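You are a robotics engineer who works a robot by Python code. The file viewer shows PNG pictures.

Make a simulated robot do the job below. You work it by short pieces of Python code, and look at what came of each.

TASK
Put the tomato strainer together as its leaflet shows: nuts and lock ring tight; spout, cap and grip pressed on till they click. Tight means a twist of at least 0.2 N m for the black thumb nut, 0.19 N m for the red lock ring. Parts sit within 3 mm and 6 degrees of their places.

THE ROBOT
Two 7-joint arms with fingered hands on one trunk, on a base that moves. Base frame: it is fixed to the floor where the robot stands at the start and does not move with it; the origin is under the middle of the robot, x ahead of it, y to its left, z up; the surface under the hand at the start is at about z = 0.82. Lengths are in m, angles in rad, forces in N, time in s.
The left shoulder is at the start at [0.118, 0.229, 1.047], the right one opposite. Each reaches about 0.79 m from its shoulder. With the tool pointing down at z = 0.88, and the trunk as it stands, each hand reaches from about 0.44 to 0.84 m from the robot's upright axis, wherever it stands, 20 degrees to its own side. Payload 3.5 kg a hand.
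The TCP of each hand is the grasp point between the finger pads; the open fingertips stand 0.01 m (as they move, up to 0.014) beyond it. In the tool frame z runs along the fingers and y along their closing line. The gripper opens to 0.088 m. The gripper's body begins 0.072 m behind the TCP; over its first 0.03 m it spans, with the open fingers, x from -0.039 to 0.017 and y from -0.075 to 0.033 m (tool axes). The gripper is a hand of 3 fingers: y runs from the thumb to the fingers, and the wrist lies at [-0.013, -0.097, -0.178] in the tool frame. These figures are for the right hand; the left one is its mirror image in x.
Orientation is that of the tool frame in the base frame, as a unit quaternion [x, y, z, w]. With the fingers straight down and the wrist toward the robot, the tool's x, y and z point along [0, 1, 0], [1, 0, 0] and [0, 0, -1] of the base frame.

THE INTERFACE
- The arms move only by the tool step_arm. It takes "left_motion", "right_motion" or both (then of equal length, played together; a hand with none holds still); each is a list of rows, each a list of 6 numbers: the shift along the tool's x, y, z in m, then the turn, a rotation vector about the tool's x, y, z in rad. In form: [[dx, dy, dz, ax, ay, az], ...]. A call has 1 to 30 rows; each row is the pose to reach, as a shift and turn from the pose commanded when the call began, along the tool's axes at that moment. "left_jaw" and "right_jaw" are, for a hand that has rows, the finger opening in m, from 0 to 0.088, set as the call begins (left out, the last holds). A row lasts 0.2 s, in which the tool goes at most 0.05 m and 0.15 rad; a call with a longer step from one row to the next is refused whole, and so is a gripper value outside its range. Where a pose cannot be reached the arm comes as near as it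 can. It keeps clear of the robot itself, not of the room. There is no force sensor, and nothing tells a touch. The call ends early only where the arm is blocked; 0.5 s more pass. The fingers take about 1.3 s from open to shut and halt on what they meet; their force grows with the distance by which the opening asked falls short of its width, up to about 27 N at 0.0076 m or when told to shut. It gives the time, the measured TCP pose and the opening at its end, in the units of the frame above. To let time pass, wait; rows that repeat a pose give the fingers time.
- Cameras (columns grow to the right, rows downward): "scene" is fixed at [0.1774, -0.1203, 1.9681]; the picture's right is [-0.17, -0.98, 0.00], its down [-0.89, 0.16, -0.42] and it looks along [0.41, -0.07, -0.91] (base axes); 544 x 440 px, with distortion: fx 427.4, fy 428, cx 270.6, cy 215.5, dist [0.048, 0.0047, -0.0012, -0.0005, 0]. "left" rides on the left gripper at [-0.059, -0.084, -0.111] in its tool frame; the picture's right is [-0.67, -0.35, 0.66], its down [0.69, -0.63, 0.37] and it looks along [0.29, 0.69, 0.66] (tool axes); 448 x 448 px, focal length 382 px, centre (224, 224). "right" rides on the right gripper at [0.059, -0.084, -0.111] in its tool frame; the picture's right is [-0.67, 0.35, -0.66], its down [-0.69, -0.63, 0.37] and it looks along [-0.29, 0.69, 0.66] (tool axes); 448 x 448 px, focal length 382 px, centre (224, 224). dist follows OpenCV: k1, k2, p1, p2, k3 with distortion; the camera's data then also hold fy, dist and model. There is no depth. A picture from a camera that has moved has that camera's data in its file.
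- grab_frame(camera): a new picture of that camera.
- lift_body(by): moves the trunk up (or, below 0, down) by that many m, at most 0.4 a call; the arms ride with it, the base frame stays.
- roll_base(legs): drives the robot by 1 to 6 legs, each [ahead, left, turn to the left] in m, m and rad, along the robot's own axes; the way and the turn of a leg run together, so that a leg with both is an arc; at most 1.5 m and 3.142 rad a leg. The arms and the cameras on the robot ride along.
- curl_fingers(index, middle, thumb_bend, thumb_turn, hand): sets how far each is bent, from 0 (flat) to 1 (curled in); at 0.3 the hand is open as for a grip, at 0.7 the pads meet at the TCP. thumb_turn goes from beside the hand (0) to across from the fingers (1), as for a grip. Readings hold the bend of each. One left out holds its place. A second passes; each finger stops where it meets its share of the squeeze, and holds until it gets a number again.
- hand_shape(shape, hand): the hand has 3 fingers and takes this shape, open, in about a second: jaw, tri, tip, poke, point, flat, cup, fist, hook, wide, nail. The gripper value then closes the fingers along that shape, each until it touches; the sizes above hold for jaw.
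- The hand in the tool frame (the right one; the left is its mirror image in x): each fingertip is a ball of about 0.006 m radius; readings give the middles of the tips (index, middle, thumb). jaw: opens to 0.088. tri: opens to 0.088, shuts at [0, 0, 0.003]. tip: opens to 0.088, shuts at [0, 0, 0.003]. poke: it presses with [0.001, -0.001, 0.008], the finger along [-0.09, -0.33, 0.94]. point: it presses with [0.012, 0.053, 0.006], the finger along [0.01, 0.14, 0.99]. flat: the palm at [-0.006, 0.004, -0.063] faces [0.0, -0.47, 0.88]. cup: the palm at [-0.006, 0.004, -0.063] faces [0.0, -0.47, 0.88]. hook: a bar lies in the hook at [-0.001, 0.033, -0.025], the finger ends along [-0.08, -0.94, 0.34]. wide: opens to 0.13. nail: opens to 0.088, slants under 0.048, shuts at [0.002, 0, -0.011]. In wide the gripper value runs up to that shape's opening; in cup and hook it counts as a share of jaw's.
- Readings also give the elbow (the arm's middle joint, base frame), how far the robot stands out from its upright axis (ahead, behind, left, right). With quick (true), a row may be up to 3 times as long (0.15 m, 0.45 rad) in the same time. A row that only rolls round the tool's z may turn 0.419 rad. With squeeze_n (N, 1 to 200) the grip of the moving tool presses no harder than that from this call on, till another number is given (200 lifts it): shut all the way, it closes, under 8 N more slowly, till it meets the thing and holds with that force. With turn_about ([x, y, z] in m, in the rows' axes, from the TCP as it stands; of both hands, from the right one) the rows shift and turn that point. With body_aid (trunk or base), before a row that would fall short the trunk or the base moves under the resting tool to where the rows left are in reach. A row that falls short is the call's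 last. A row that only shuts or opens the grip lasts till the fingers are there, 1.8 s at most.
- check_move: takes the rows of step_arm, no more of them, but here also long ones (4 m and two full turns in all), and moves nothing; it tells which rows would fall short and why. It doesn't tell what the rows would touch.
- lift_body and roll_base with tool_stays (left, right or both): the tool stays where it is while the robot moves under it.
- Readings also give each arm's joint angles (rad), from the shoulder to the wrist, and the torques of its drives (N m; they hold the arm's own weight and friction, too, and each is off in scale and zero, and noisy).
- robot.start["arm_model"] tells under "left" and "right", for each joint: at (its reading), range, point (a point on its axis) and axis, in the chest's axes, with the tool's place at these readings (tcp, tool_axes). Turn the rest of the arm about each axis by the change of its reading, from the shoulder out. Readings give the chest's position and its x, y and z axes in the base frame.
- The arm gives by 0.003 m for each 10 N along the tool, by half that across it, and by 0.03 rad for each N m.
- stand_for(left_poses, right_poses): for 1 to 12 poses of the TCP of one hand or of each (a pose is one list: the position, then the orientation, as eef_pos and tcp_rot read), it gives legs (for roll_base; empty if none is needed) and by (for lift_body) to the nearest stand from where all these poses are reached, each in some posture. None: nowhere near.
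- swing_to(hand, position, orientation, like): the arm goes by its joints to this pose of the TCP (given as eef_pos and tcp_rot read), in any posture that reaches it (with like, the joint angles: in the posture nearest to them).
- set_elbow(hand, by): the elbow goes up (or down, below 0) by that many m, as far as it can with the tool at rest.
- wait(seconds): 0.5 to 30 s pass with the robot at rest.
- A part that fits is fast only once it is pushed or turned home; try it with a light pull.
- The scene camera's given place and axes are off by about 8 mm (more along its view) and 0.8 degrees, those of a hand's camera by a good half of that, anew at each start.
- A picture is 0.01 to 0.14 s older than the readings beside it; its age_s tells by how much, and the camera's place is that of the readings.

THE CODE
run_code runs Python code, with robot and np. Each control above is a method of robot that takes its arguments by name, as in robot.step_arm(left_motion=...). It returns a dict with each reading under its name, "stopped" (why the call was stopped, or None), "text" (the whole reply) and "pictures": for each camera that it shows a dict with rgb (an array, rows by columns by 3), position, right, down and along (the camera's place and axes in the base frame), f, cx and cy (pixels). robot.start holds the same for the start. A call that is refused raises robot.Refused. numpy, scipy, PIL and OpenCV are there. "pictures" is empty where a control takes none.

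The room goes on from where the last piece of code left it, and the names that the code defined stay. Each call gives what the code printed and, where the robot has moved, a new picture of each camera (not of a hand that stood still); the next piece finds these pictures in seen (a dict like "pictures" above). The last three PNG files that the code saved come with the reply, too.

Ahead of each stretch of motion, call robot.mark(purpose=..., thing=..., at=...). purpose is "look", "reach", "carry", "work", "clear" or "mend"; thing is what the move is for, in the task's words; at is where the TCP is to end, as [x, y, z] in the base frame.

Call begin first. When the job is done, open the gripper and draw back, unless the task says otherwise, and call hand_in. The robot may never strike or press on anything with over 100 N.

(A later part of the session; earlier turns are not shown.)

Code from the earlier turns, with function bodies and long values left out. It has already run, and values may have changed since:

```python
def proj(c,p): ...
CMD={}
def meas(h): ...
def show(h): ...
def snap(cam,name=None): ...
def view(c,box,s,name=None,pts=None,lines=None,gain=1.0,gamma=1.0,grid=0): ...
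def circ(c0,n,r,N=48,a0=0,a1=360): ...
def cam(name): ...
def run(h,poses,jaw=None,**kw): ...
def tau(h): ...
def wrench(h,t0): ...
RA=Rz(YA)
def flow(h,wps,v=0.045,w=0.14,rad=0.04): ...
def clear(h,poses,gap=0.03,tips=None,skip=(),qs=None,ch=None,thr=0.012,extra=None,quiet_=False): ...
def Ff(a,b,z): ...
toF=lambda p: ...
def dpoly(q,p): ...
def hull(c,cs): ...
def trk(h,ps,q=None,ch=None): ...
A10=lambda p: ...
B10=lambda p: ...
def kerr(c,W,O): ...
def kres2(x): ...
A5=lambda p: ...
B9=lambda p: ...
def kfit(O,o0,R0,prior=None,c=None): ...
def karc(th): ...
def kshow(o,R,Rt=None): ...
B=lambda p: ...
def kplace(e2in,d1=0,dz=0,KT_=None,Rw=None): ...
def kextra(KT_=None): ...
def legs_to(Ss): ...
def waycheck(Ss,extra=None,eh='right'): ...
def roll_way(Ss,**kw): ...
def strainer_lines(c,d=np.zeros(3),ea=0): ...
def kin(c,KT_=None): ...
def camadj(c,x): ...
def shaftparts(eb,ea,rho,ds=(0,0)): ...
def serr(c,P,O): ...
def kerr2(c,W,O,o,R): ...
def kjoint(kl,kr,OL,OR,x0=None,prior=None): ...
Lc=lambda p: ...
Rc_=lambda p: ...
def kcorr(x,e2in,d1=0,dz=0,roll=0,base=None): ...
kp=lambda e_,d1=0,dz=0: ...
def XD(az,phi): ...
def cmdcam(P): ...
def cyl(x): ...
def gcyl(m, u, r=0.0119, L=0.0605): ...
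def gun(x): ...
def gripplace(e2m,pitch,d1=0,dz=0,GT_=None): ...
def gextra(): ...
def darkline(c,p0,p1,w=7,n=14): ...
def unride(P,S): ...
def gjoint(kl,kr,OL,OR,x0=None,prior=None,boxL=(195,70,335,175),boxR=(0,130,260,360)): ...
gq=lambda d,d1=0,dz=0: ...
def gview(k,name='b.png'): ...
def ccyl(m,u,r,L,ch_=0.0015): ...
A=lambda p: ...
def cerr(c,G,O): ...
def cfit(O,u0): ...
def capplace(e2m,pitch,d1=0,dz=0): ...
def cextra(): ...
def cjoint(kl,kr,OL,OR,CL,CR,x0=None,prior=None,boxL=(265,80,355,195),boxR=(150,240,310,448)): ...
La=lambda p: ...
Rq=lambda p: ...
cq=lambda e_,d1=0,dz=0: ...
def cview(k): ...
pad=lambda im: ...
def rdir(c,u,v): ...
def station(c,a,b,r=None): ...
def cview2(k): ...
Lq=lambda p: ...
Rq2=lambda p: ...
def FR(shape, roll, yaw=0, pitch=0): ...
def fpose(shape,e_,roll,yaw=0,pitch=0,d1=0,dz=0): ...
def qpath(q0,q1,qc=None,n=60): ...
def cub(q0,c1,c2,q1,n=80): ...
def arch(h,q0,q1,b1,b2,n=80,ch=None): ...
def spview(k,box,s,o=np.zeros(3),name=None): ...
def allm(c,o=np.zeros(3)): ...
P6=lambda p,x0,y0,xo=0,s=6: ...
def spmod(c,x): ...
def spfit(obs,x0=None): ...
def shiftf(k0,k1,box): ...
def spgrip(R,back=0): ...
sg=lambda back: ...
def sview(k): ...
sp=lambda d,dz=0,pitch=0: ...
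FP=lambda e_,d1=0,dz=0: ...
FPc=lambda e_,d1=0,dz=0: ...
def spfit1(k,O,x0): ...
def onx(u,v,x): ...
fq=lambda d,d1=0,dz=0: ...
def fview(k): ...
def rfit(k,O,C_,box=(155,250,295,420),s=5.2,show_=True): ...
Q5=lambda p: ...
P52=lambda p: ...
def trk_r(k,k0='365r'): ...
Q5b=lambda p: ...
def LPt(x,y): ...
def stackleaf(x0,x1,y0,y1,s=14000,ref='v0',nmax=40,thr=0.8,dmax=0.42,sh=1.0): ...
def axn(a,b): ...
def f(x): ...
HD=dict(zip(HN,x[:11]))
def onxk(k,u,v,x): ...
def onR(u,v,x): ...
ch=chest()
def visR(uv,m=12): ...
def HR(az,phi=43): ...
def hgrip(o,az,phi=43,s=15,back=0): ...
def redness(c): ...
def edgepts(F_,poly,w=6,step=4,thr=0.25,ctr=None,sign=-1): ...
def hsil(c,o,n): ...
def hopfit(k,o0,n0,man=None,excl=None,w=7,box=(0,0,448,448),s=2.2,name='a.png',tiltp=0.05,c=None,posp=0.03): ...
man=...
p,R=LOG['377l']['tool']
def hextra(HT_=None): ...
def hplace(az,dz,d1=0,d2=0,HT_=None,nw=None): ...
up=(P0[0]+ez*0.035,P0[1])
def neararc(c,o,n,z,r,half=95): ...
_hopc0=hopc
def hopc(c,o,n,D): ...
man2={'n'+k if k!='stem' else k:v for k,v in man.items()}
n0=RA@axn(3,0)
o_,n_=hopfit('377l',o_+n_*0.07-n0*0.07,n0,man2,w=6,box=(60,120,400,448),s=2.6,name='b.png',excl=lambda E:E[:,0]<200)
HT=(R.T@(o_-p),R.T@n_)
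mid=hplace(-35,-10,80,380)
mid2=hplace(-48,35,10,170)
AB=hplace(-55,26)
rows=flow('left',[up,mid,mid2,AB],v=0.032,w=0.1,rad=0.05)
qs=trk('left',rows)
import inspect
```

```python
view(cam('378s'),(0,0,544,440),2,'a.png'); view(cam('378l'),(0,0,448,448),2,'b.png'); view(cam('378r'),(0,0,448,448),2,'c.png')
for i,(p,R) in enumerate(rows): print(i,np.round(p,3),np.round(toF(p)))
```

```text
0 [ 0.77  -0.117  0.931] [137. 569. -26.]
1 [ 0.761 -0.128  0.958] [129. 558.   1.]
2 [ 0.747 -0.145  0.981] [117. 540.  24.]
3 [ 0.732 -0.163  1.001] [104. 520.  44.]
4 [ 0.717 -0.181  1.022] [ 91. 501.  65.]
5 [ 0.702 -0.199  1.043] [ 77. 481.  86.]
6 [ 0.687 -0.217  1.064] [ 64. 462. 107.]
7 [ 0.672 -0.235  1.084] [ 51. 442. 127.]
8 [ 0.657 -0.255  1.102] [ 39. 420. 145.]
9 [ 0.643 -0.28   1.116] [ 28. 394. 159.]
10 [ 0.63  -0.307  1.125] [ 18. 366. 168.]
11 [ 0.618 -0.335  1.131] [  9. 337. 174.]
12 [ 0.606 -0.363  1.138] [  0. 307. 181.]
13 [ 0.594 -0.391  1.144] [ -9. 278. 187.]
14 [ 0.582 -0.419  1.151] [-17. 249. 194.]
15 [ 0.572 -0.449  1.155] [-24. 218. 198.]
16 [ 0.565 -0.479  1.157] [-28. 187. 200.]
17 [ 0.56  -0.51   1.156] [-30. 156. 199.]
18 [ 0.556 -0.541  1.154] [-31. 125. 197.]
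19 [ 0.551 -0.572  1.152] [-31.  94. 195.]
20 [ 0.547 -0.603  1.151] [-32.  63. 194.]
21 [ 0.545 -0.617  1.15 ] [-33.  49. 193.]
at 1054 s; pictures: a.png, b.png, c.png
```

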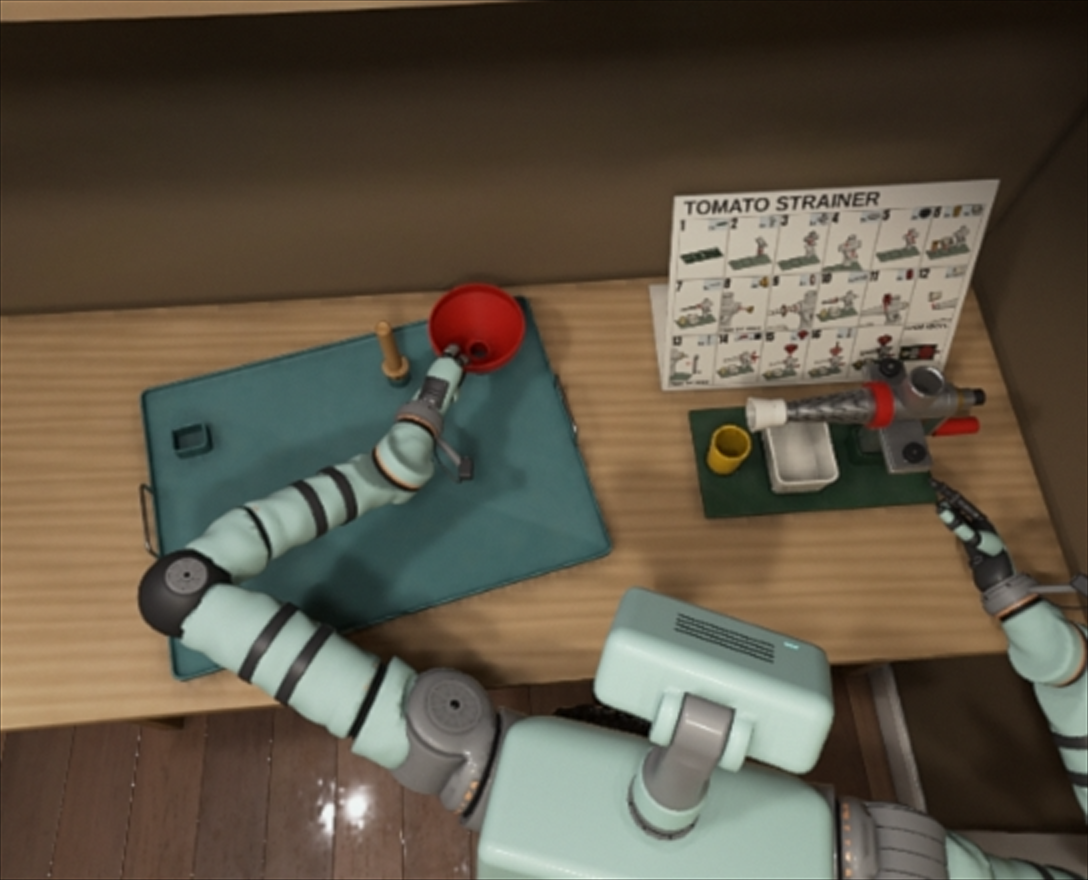

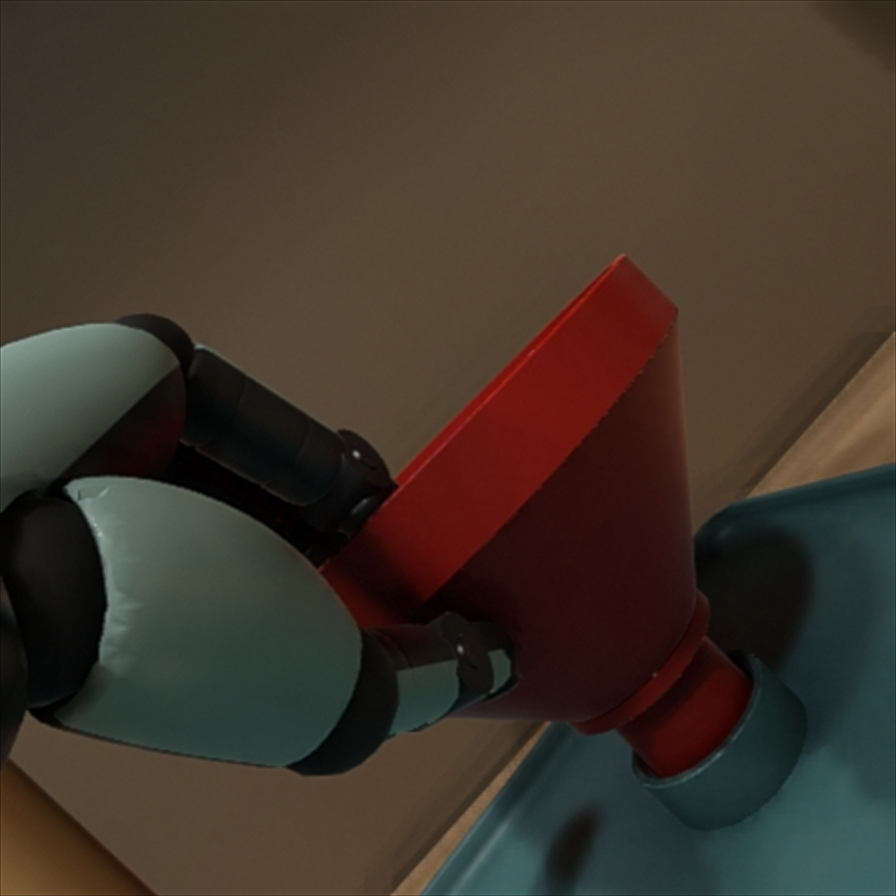

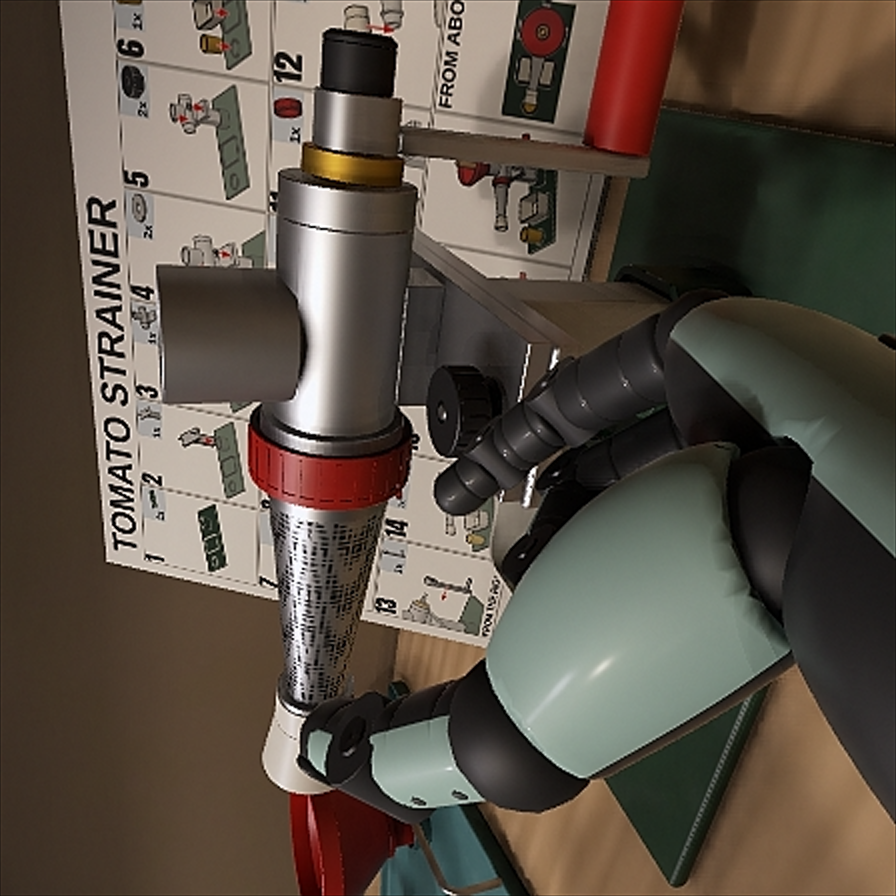

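```python
robot.mark(purpose='carry',thing='hopper',at=[float(x) for x in AB[0]])
r=run('left',rows)
print(r['text'][:600])
show() if 'show' in globals() else None
snap('left','379l'); snap('right','379r'); snap('scene','379s')
view(cam('379l'),(0,0,448,448),2,'a.png'); view(cam('379r'),(0,0,448,448),2,'b.png')
```

```text
t: 1059.5
left_eef_pos: [0.5478, -0.6163, 1.146]
left_tcp_rot: [0.906, 0.235, 0.081, 0.343]
left_finger_gap: 0.0002
left_shape: jaw
left_bend: [0.71, 0.7, 0.7, 1.0]
left_fingertips: [[-0.0048, 0.0045, 0.0033], [0.0087, 0.0049, 0.0028], [0.0005, -0.0054, 0.0017]]
left_joint angles: [2.262, 0.494, -1.192, 1.41, 1.091, -1.051, 1.435]
left_joint torques: [14.21, 5.92, 6.05, -2.03, -0.49, 0.18, 0.01]
left_elbow: [0.5255, -0.164, 1.1549]
right_eef_pos: [0.4365, -0.6534, 1.0045]
right_tcp_rot: [0.554, 0.011, 0.618, -0.557]
right_finger_gap: 0.0475
right_shape: tip
right_bend: [0.47, 0.93, 0.49, 1.0]

Traceback (most recent call last):
  File "code710", line 4, in <module>
    show() if 'show' in globals() else None
    ~~~~^^
TypeError: show() missing 1 required positional argument: 'h'
at 1060 s; pictures: scene, left
```

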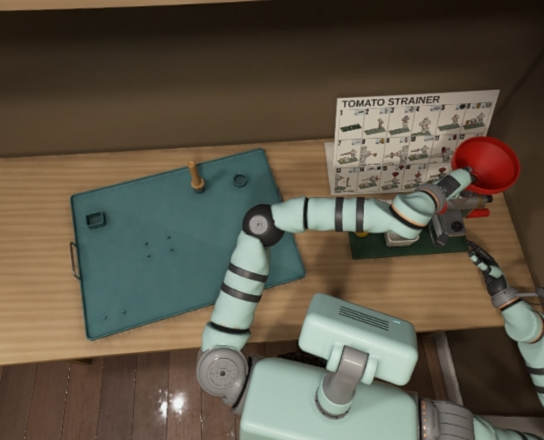

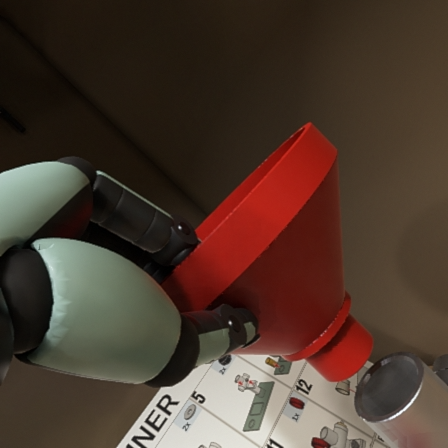

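```python
snap('left','379l'); snap('right','379r'); snap('scene','379s')
view(cam('379l'),(250,250,448,448),5,'a.png',grid=20,gamma=0.8); view(cam('379r'),(0,60,200,260),5,'b.png',grid=20,gamma=0.8)
print(meas('left')[0]-CMD['left'][0])
```

```text
[ 0.0024  0.0004 -0.0038]
at 1060 s; pictures: a.png, b.png
```

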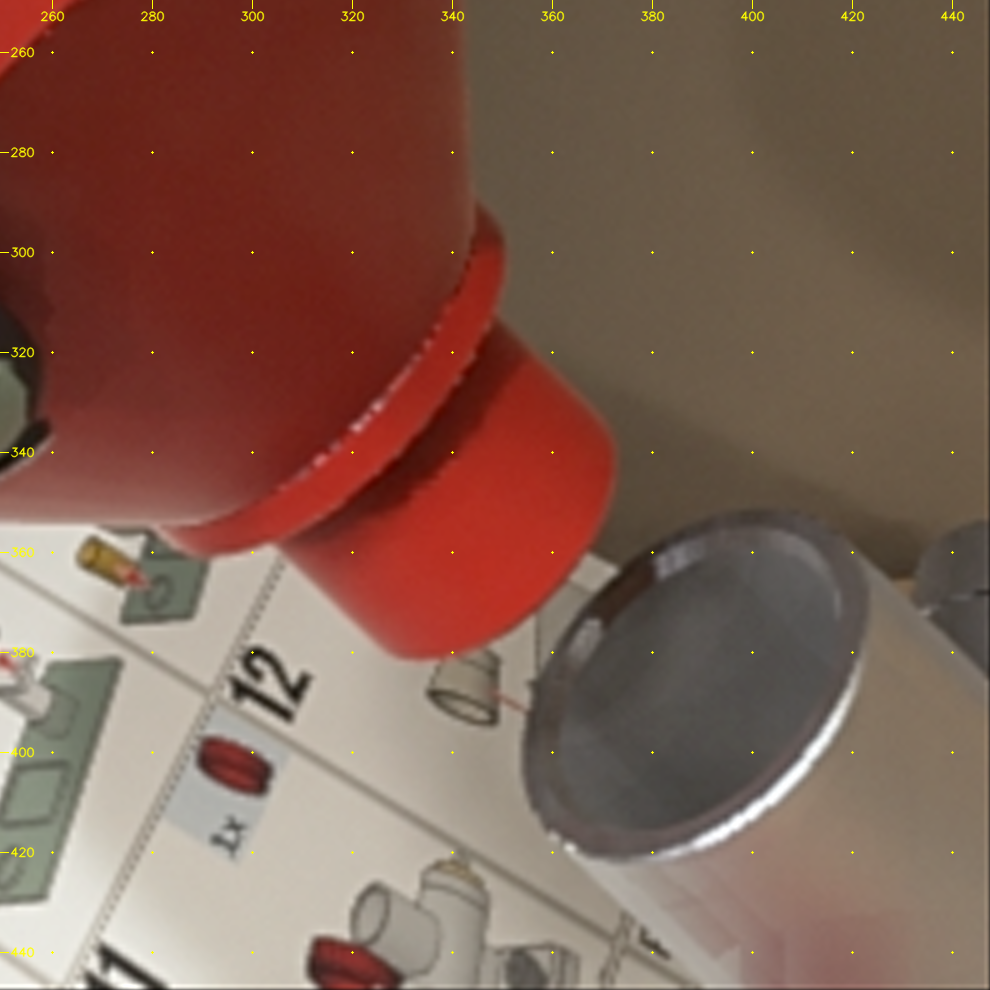

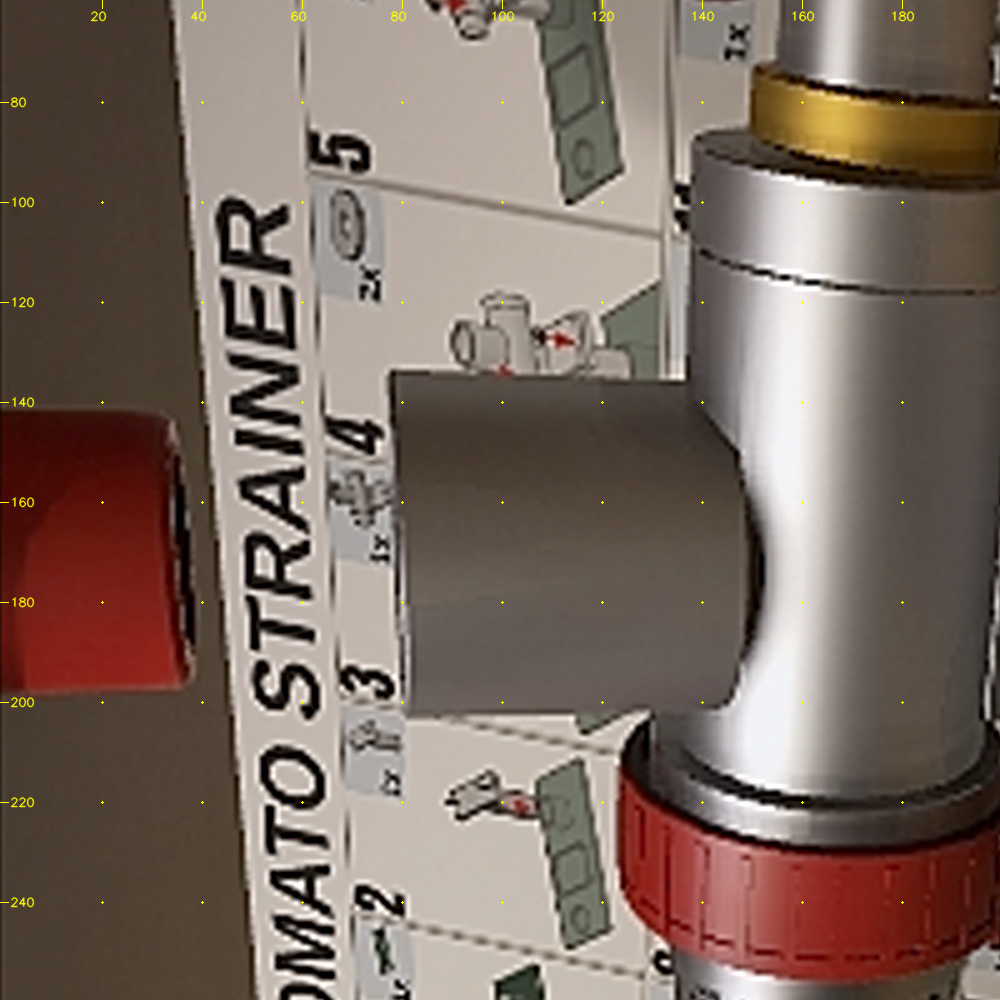

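```python
from scipy.optimize import least_squares
cl=cam('379l'); cr=cam('379r')
pl,Rl=meas('left')
o0=pl+Rl@HT[0]; n0=Rl@HT[1]
print(toF(o0),RA.T@n0 if RA.shape==(3,3) else n0)
res=hopfit('379l',o0,n0,box=(150,100,448,448),s=3,name='a.png')
print(res)
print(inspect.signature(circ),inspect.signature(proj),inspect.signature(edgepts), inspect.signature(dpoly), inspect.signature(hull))
print(HD)
```

```text
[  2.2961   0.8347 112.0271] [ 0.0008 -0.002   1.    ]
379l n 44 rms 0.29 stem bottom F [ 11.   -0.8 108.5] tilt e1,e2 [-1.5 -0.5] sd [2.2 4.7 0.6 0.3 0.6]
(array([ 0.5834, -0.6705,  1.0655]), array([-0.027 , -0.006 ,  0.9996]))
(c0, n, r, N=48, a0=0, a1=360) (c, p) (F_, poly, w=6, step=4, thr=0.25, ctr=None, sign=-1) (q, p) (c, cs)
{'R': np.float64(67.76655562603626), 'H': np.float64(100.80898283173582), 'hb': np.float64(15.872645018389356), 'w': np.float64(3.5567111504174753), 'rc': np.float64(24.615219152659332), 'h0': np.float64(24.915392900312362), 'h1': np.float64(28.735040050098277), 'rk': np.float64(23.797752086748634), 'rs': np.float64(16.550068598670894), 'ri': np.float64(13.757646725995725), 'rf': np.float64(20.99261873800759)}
at 1060 s; pictures: a.png
```

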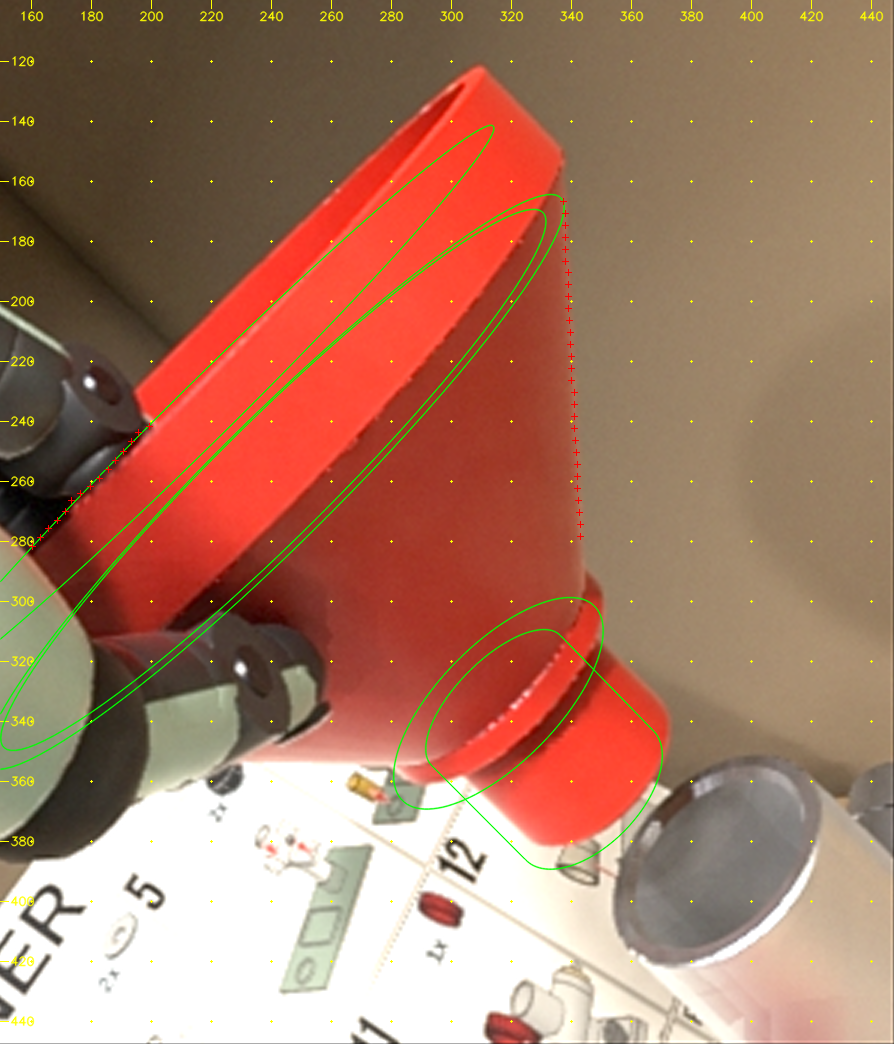

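```python
view(cl,(150,100,448,448),3,'a.png',grid=20,gamma=0.7)
m=hopc(cl,o0,n0,HD)
print({k:np.array(v).shape for k,v in m.items()})
L=[np.array(m[k]) for k in ['to','bo','cone','c0','c1','stem']]
view(cl,(150,100,448,448),3,'b.png',grid=20,gamma=0.7,lines=L)
```

```text
{'to': (121, 2), 'ti': (121, 2), 'bo': (121, 2), 'bi': (121, 2), 'band': (123, 2), 'cone': (123, 2), 'c0': (121, 2), 'c1': (121, 2), 'stem': (123, 2), 'floor': (121, 2), 'bore': (121, 2), 'sbi': (121, 2), 'sb': (121, 2), 'nbo': (80, 2), 'nto': (80, 2), 'nc0': (80, 2), 'nc1': (80, 2), 'nsb': (80, 2)}
at 1060 s; pictures: a.png, b.png
```

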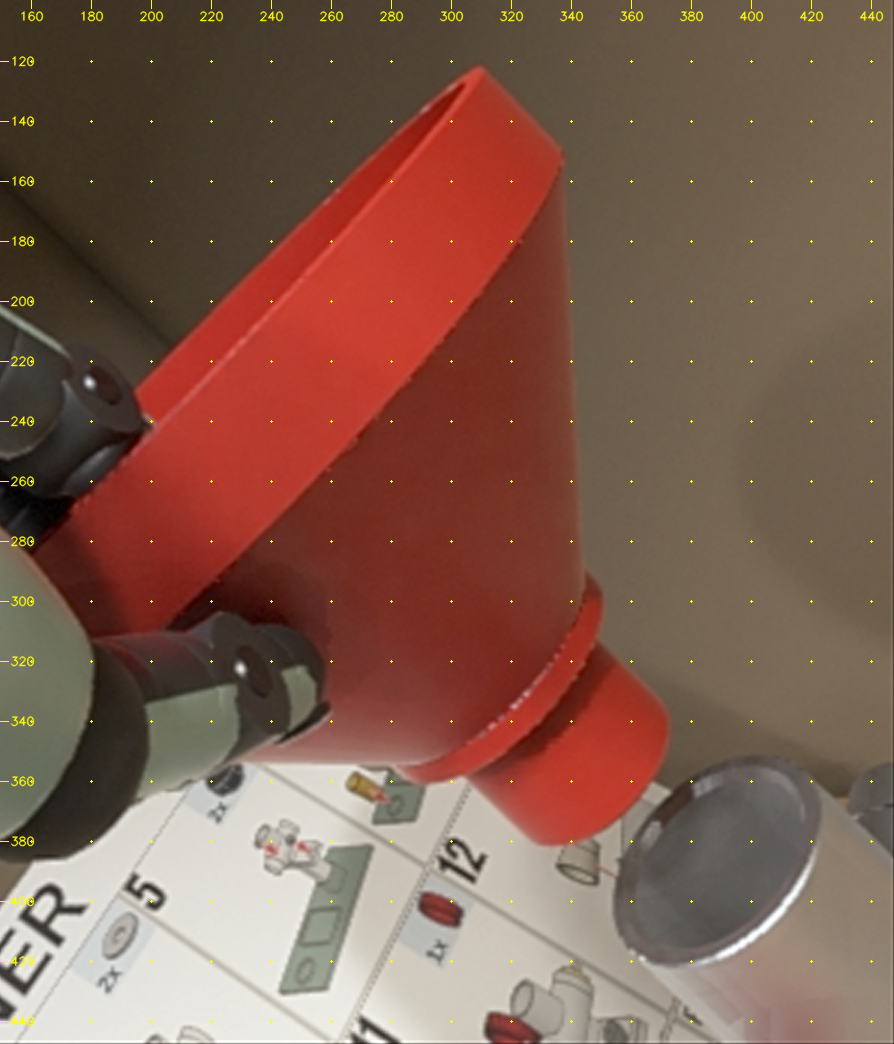

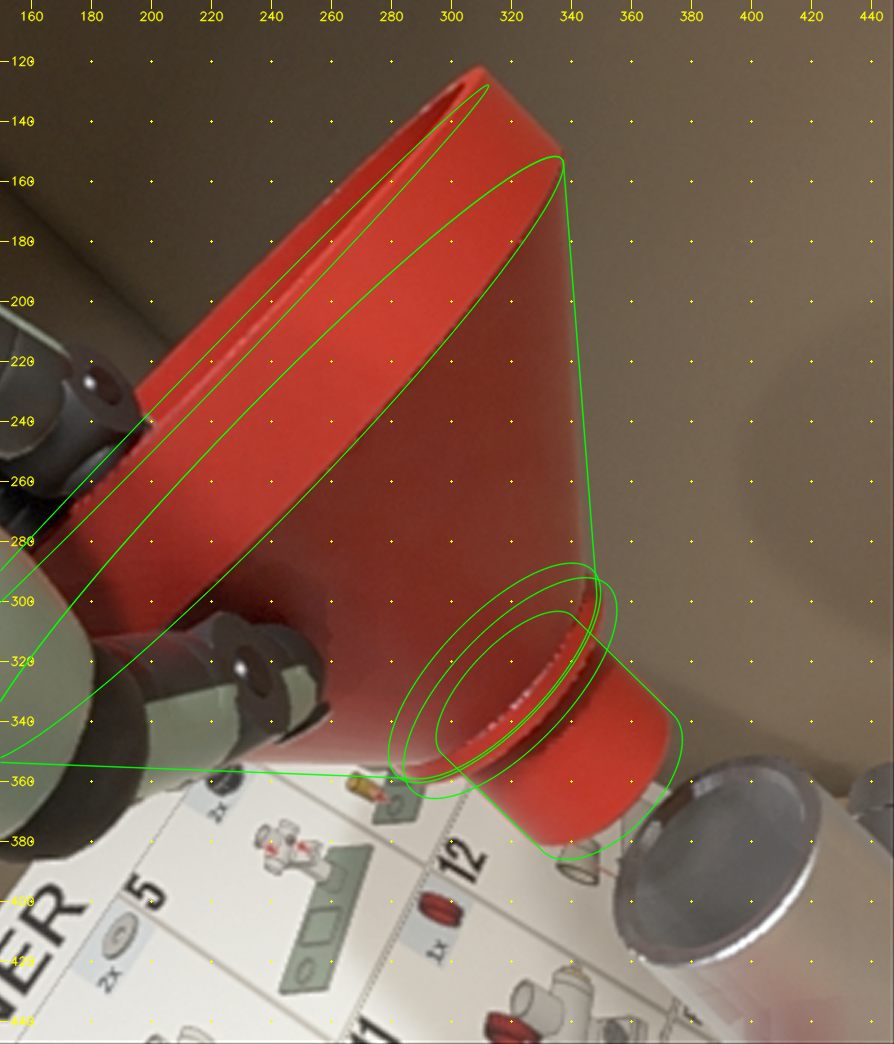

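```python
def q3(pts,x0=150,y0=100,s=3): return np.array([[x0+x/s-0.5,y0+y/s-0.5] for x,y in pts])
man={'to':q3([(140,385),(340,187),(440,94),(478,66)]),
 'nto':q3([(158,423),(235,345),(400,166)]),
 'band':q3([(520,104),(550,136)]),
 'nbo':q3([(562,165),(520,245),(410,378),(330,470),(218,580)]),
 'cone':q3([(568,250),(575,400),(582,550),(260,762),(380,764)]),
 'stem':np.array([(355,319),(364,328),(372.3,342),(369,354),(360,366),(348,377),(333,381.5),(320,374),(310,363.5)])-0.5,
 'nc0':np.array([(350.5,303),(345,318),(330,337),(315,351),(304,358)])-0.5}
inl=np.array([(403,351.5),(392,353.5),(380,359.5),(368,371),(358,386),(354.3,400),(357,412),(365,420),(375,421.7),(392,416.5),(408,403),(420,387),(423.7,372),(420.5,360),(413,353.5)])-0.5
def hres(x,c,man):
    o=x[:3]; n=np.array([x[3],x[4],1.]); n/=np.linalg.norm(n)
    m=hopc(c,o,n,HD)
    return np.concatenate([[dpoly(q,np.array(m[k])) for q in v] for k,v in man.items()])
def dp(q,P):
    P=np.asarray(P); a=P[:-1]; b=P[1:]; ab=b-a; t=np.clip(((q-a)*ab).sum(1)/((ab*ab).sum(1)+1e-12),0,1); d=q-(a+t[:,None]*ab); i=np.argmin((d*d).sum(1)); s_=np.sign(ab[i,0]*d[i,1]-ab[i,1]*d[i,0]); return s_*np.linalg.norm(d[i])
def hres(x,c,man):
    o=x[:3]; n=np.array([x[3],x[4],1.]); n/=np.linalg.norm(n)
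    m=hopc(c,o,n,HD)
    return np.concatenate([[dp(q,m[k]) for q in v] for k,v in man.items()])
s1=least_squares(hres,np.r_[o0,0,0],args=(cl,man),x_scale=[.001]*3+[.01]*2,diff_step=None,loss='soft_l1')
oh=s1.x[:3]; nh=np.r_[s1.x[3:],1]; nh/=np.linalg.norm(nh)
print('hopper',toF(oh),np.degrees(RA.T@nh)[:2],np.sqrt(np.mean(s1.fun**2)))
def cpx(c,o,n,r): return np.array([proj(c,p) for p in circ(o,n,r,120)])
def ires(x): return np.array([dp(q,cpx(cl,x[:3],np.array([0,0,1.]),0.0217)) for q in inl])
s2=least_squares(ires,Ff([0,0,90]) if True else 0,x_scale=.001)
print('inlet',toF(s2.x),np.sqrt(np.mean(s2.fun**2)))
m=hopc(cl,oh,nh,HD)
view(cl,(150,100,448,448),3,'b.png',gamma=0.7,lines=[np.array(m[k]) for k in ['to','nbo','cone','nc0','nc1','stem']]+[cpx(cl,s2.x,np.array([0,0,1.]),0.0217)])
print('cam l',toF(cl['position']),'cam r',toF(cr['position']))
```

```text
hopper [  2.9105   0.5643 115.9485] [-2.0476  0.9943] 1.0603853384198394
Traceback (most recent call last):
  File "code714", line 25, in <module>
    s2=least_squares(ires,Ff([0,0,90]) if True else 0,x_scale=.001)
                          ~~^^^^^^^^^^
TypeError: Ff() missing 2 required positional arguments: 'b' and 'z'
at 1060 s; pictures: none, as the robot has not moved
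```

```python
s2=least_squares(ires,Ff(0,0,90),x_scale=.001)
print('inlet',toF(s2.x),np.sqrt(np.mean(s2.fun**2)))
m=hopc(cl,oh,nh,HD)
view(cl,(150,100,448,448),3,'b.png',gamma=0.7,lines=[np.array(m[k]) for k in ['to','nbo','cone','nc0','nc1','stem']]+[cpx(cl,s2.x,np.array([0,0,1.]),0.0217)])
print('cam l',toF(cl['position']),'cam r',toF(cr['position']))
# right camera: silhouette edges
def azim(c,u,v):
    d=RA.T@rdir(c,(u,v)) if True else None
    return d
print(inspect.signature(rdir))
```

```text
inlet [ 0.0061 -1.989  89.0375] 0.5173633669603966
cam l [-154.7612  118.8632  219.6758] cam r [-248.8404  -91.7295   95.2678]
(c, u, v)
at 1060 s; pictures: b.png
```

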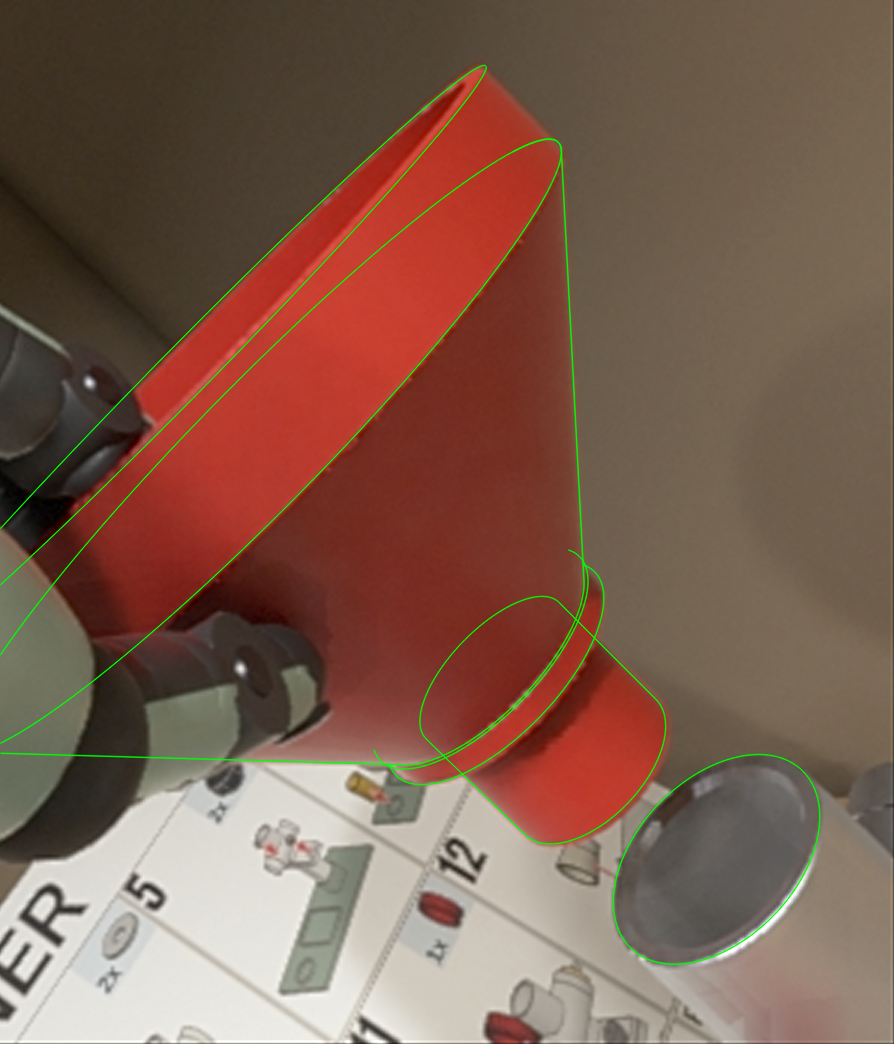

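```python
def azim(c,u,v):
    d=RA.T@rdir(c,u-0.5,v-0.5); return np.degrees(np.arctan2(d[1],d[0])), np.degrees(np.arctan2(d[2],np.hypot(d[0],d[1])))
for nm,pp in [('inlet top',[(80,133.8),(82,202.6)]),('inlet low',[(135,135.8),(130,201.6)]),('stem',[(25,141.8),(28,197.4)]),('stem hi',[(2,141.7),(2,197.9)])]:
    a=[azim(cr,*p) for p in pp]; half=abs(a[0][0]-a[1][0])/2
    rr=21.7 if 'inlet' in nm else 16.55
    print(nm,np.round(a,2).tolist(),'mid',round((a[0][0]+a[1][0])/2,3),'dist',rr/np.sin(np.radians(half)))
print(azim(cr,80.5,170),azim(cr,35.5,170))
```

```text
inlet top [[14.97, -1.35], [24.42, -1.19]] mid 19.696 dist 263.41577390444644
inlet low [[14.97, -8.71], [24.45, -7.74]] mid 19.709 dist 262.51560403090855
stem [[16.25, 5.44], [23.55, 5.53]] mid 19.899 dist 260.16080417608237
stem hi [[16.32, 8.05], [23.55, 8.53]] mid 19.933 dist 262.6698194302843
(np.float64(19.886301567902677), np.float64(-1.198388208298327)) (np.float64(19.911393044054268), np.float64(4.432588515158796))
at 1060 s; pictures: none, as the robot has not moved
```

```python
from scipy.spatial.transform import Rotation as Rot
pc,Rc=CMD['left']
ax=np.cross(nh,[0,0,1.]); dR=Rot.from_rotvec(ax*0.85).as_matrix()
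lever=oh-pl
sb=pc+lever
dsh=RA@np.array([-3.1,-2.2,-23.0])/1000
Pn=(sb+dsh-dR@lever,dR@Rc)
HT=(Rl.T@(oh-pl),Rl.T@nh); print(HT)
rows=[]
for f,g in [(0.6,0.35),(1,0.75),(1,1)]:
    dRf=Rot.from_rotvec(ax*0.85*f).as_matrix()
    d=RA@np.array([-3.1*f,-2.2*f,-23.0*g])/1000
    rows.append((sb+d-dRf@lever,dRf@Rc))
robot.mark(purpose='carry',thing='hopper',at=[float(x) for x in Pn[0]-[0,0,0.029]])
r=run('left',rows)
print(r['stopped'],meas('left')[0]-CMD['left'][0])
snap('left','380l'); snap('right','380r')
view(cam('380l'),(250,250,448,448),5,'a.png',grid=20,gamma=0.8); view(cam('380r'),(0,70,200,270),5,'b.png',grid=20,gamma=0.8)
```

```text
(array([ 0.0003, -0.0039,  0.0937]), array([-0.0337,  0.6326, -0.7737]))
None [ 0.0022  0.0011 -0.0024]
at 1060 s; pictures: scene, left, a.png, b.png
```

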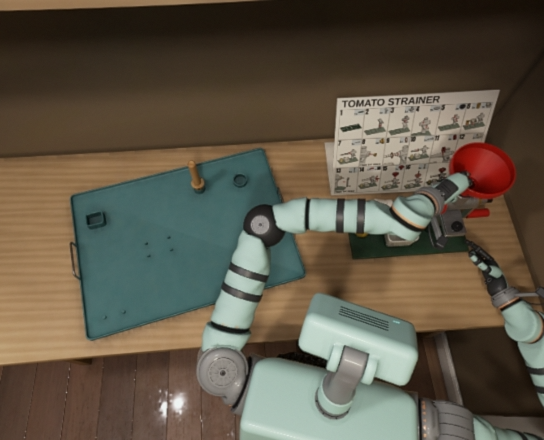

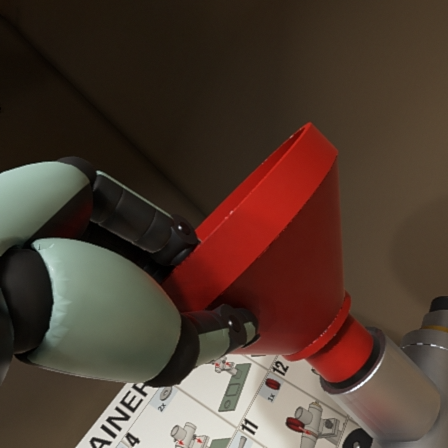

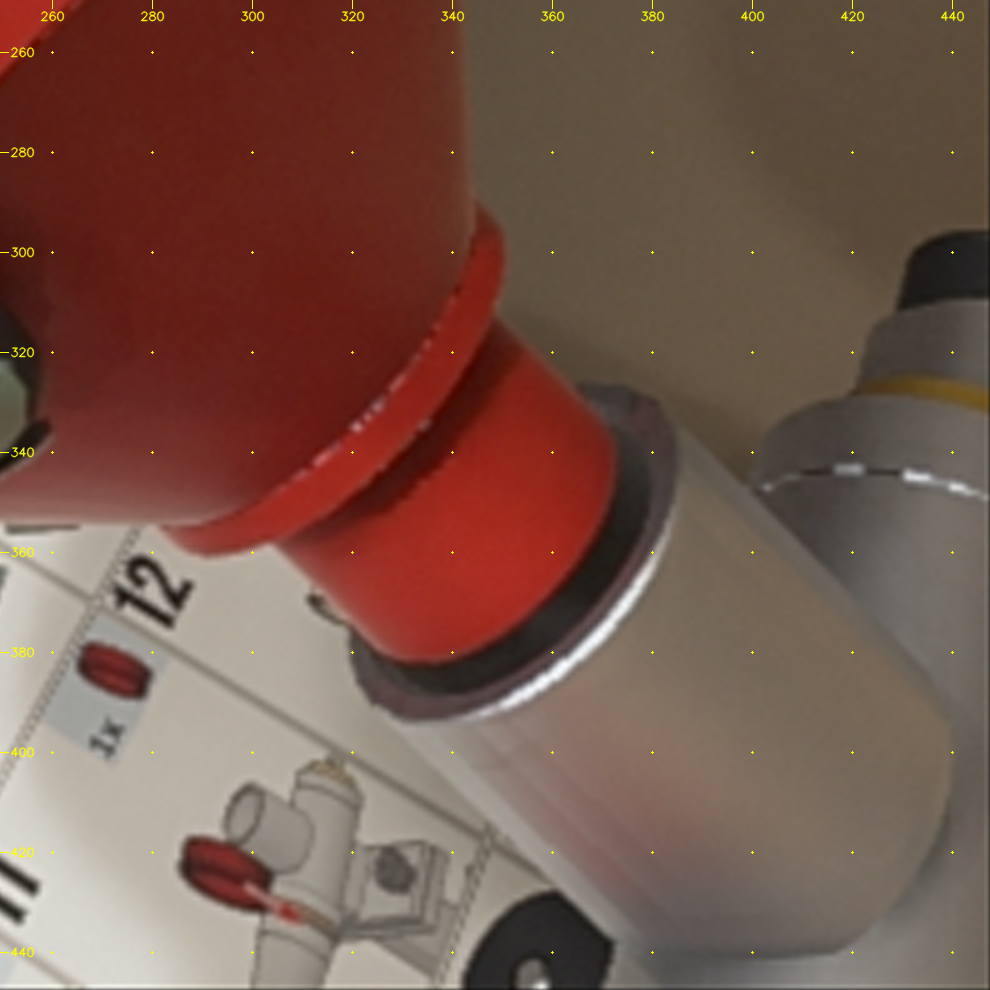

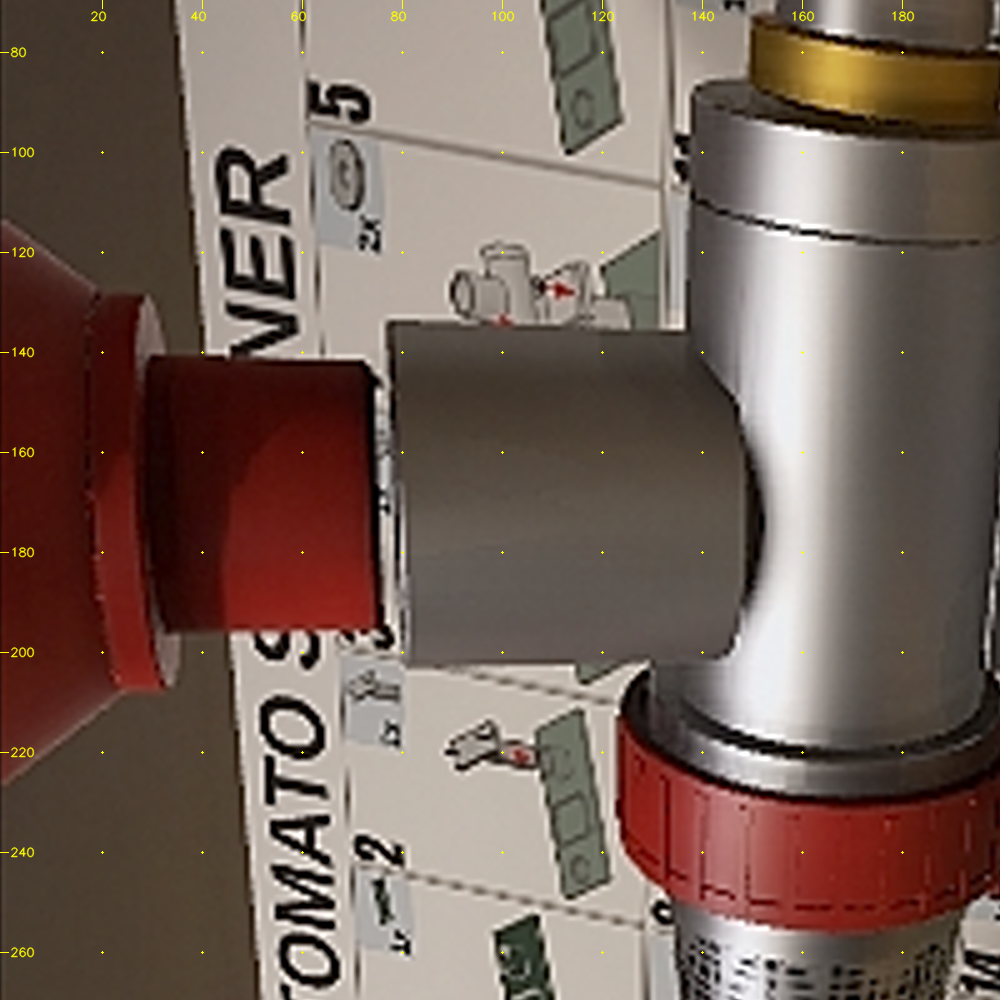

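```python
pc,Rc=CMD['left']; t0=tau('left')
rows=[(pc-np.array([0,0,z]),Rc) for z in (0.004,0.009,0.015,0.021,0.0255,0.028)]
r=run('left',rows)
print(r['stopped'],meas('left')[0]-CMD['left'][0],wrench('left',t0))
snap('left','381l'); snap('right','381r')
view(cam('381l'),(250,250,448,448),5,'a.png',grid=20,gamma=0.8); view(cam('381r'),(0,70,200,270),5,'b.png',grid=20,gamma=0.8)
```

```text
None [ 0.0021  0.0019 -0.0025] [ 0.7061  2.9872  1.0442 -0.1482  0.0662 -0.3811]
at 1062 s; pictures: scene, left, a.png, b.png
```

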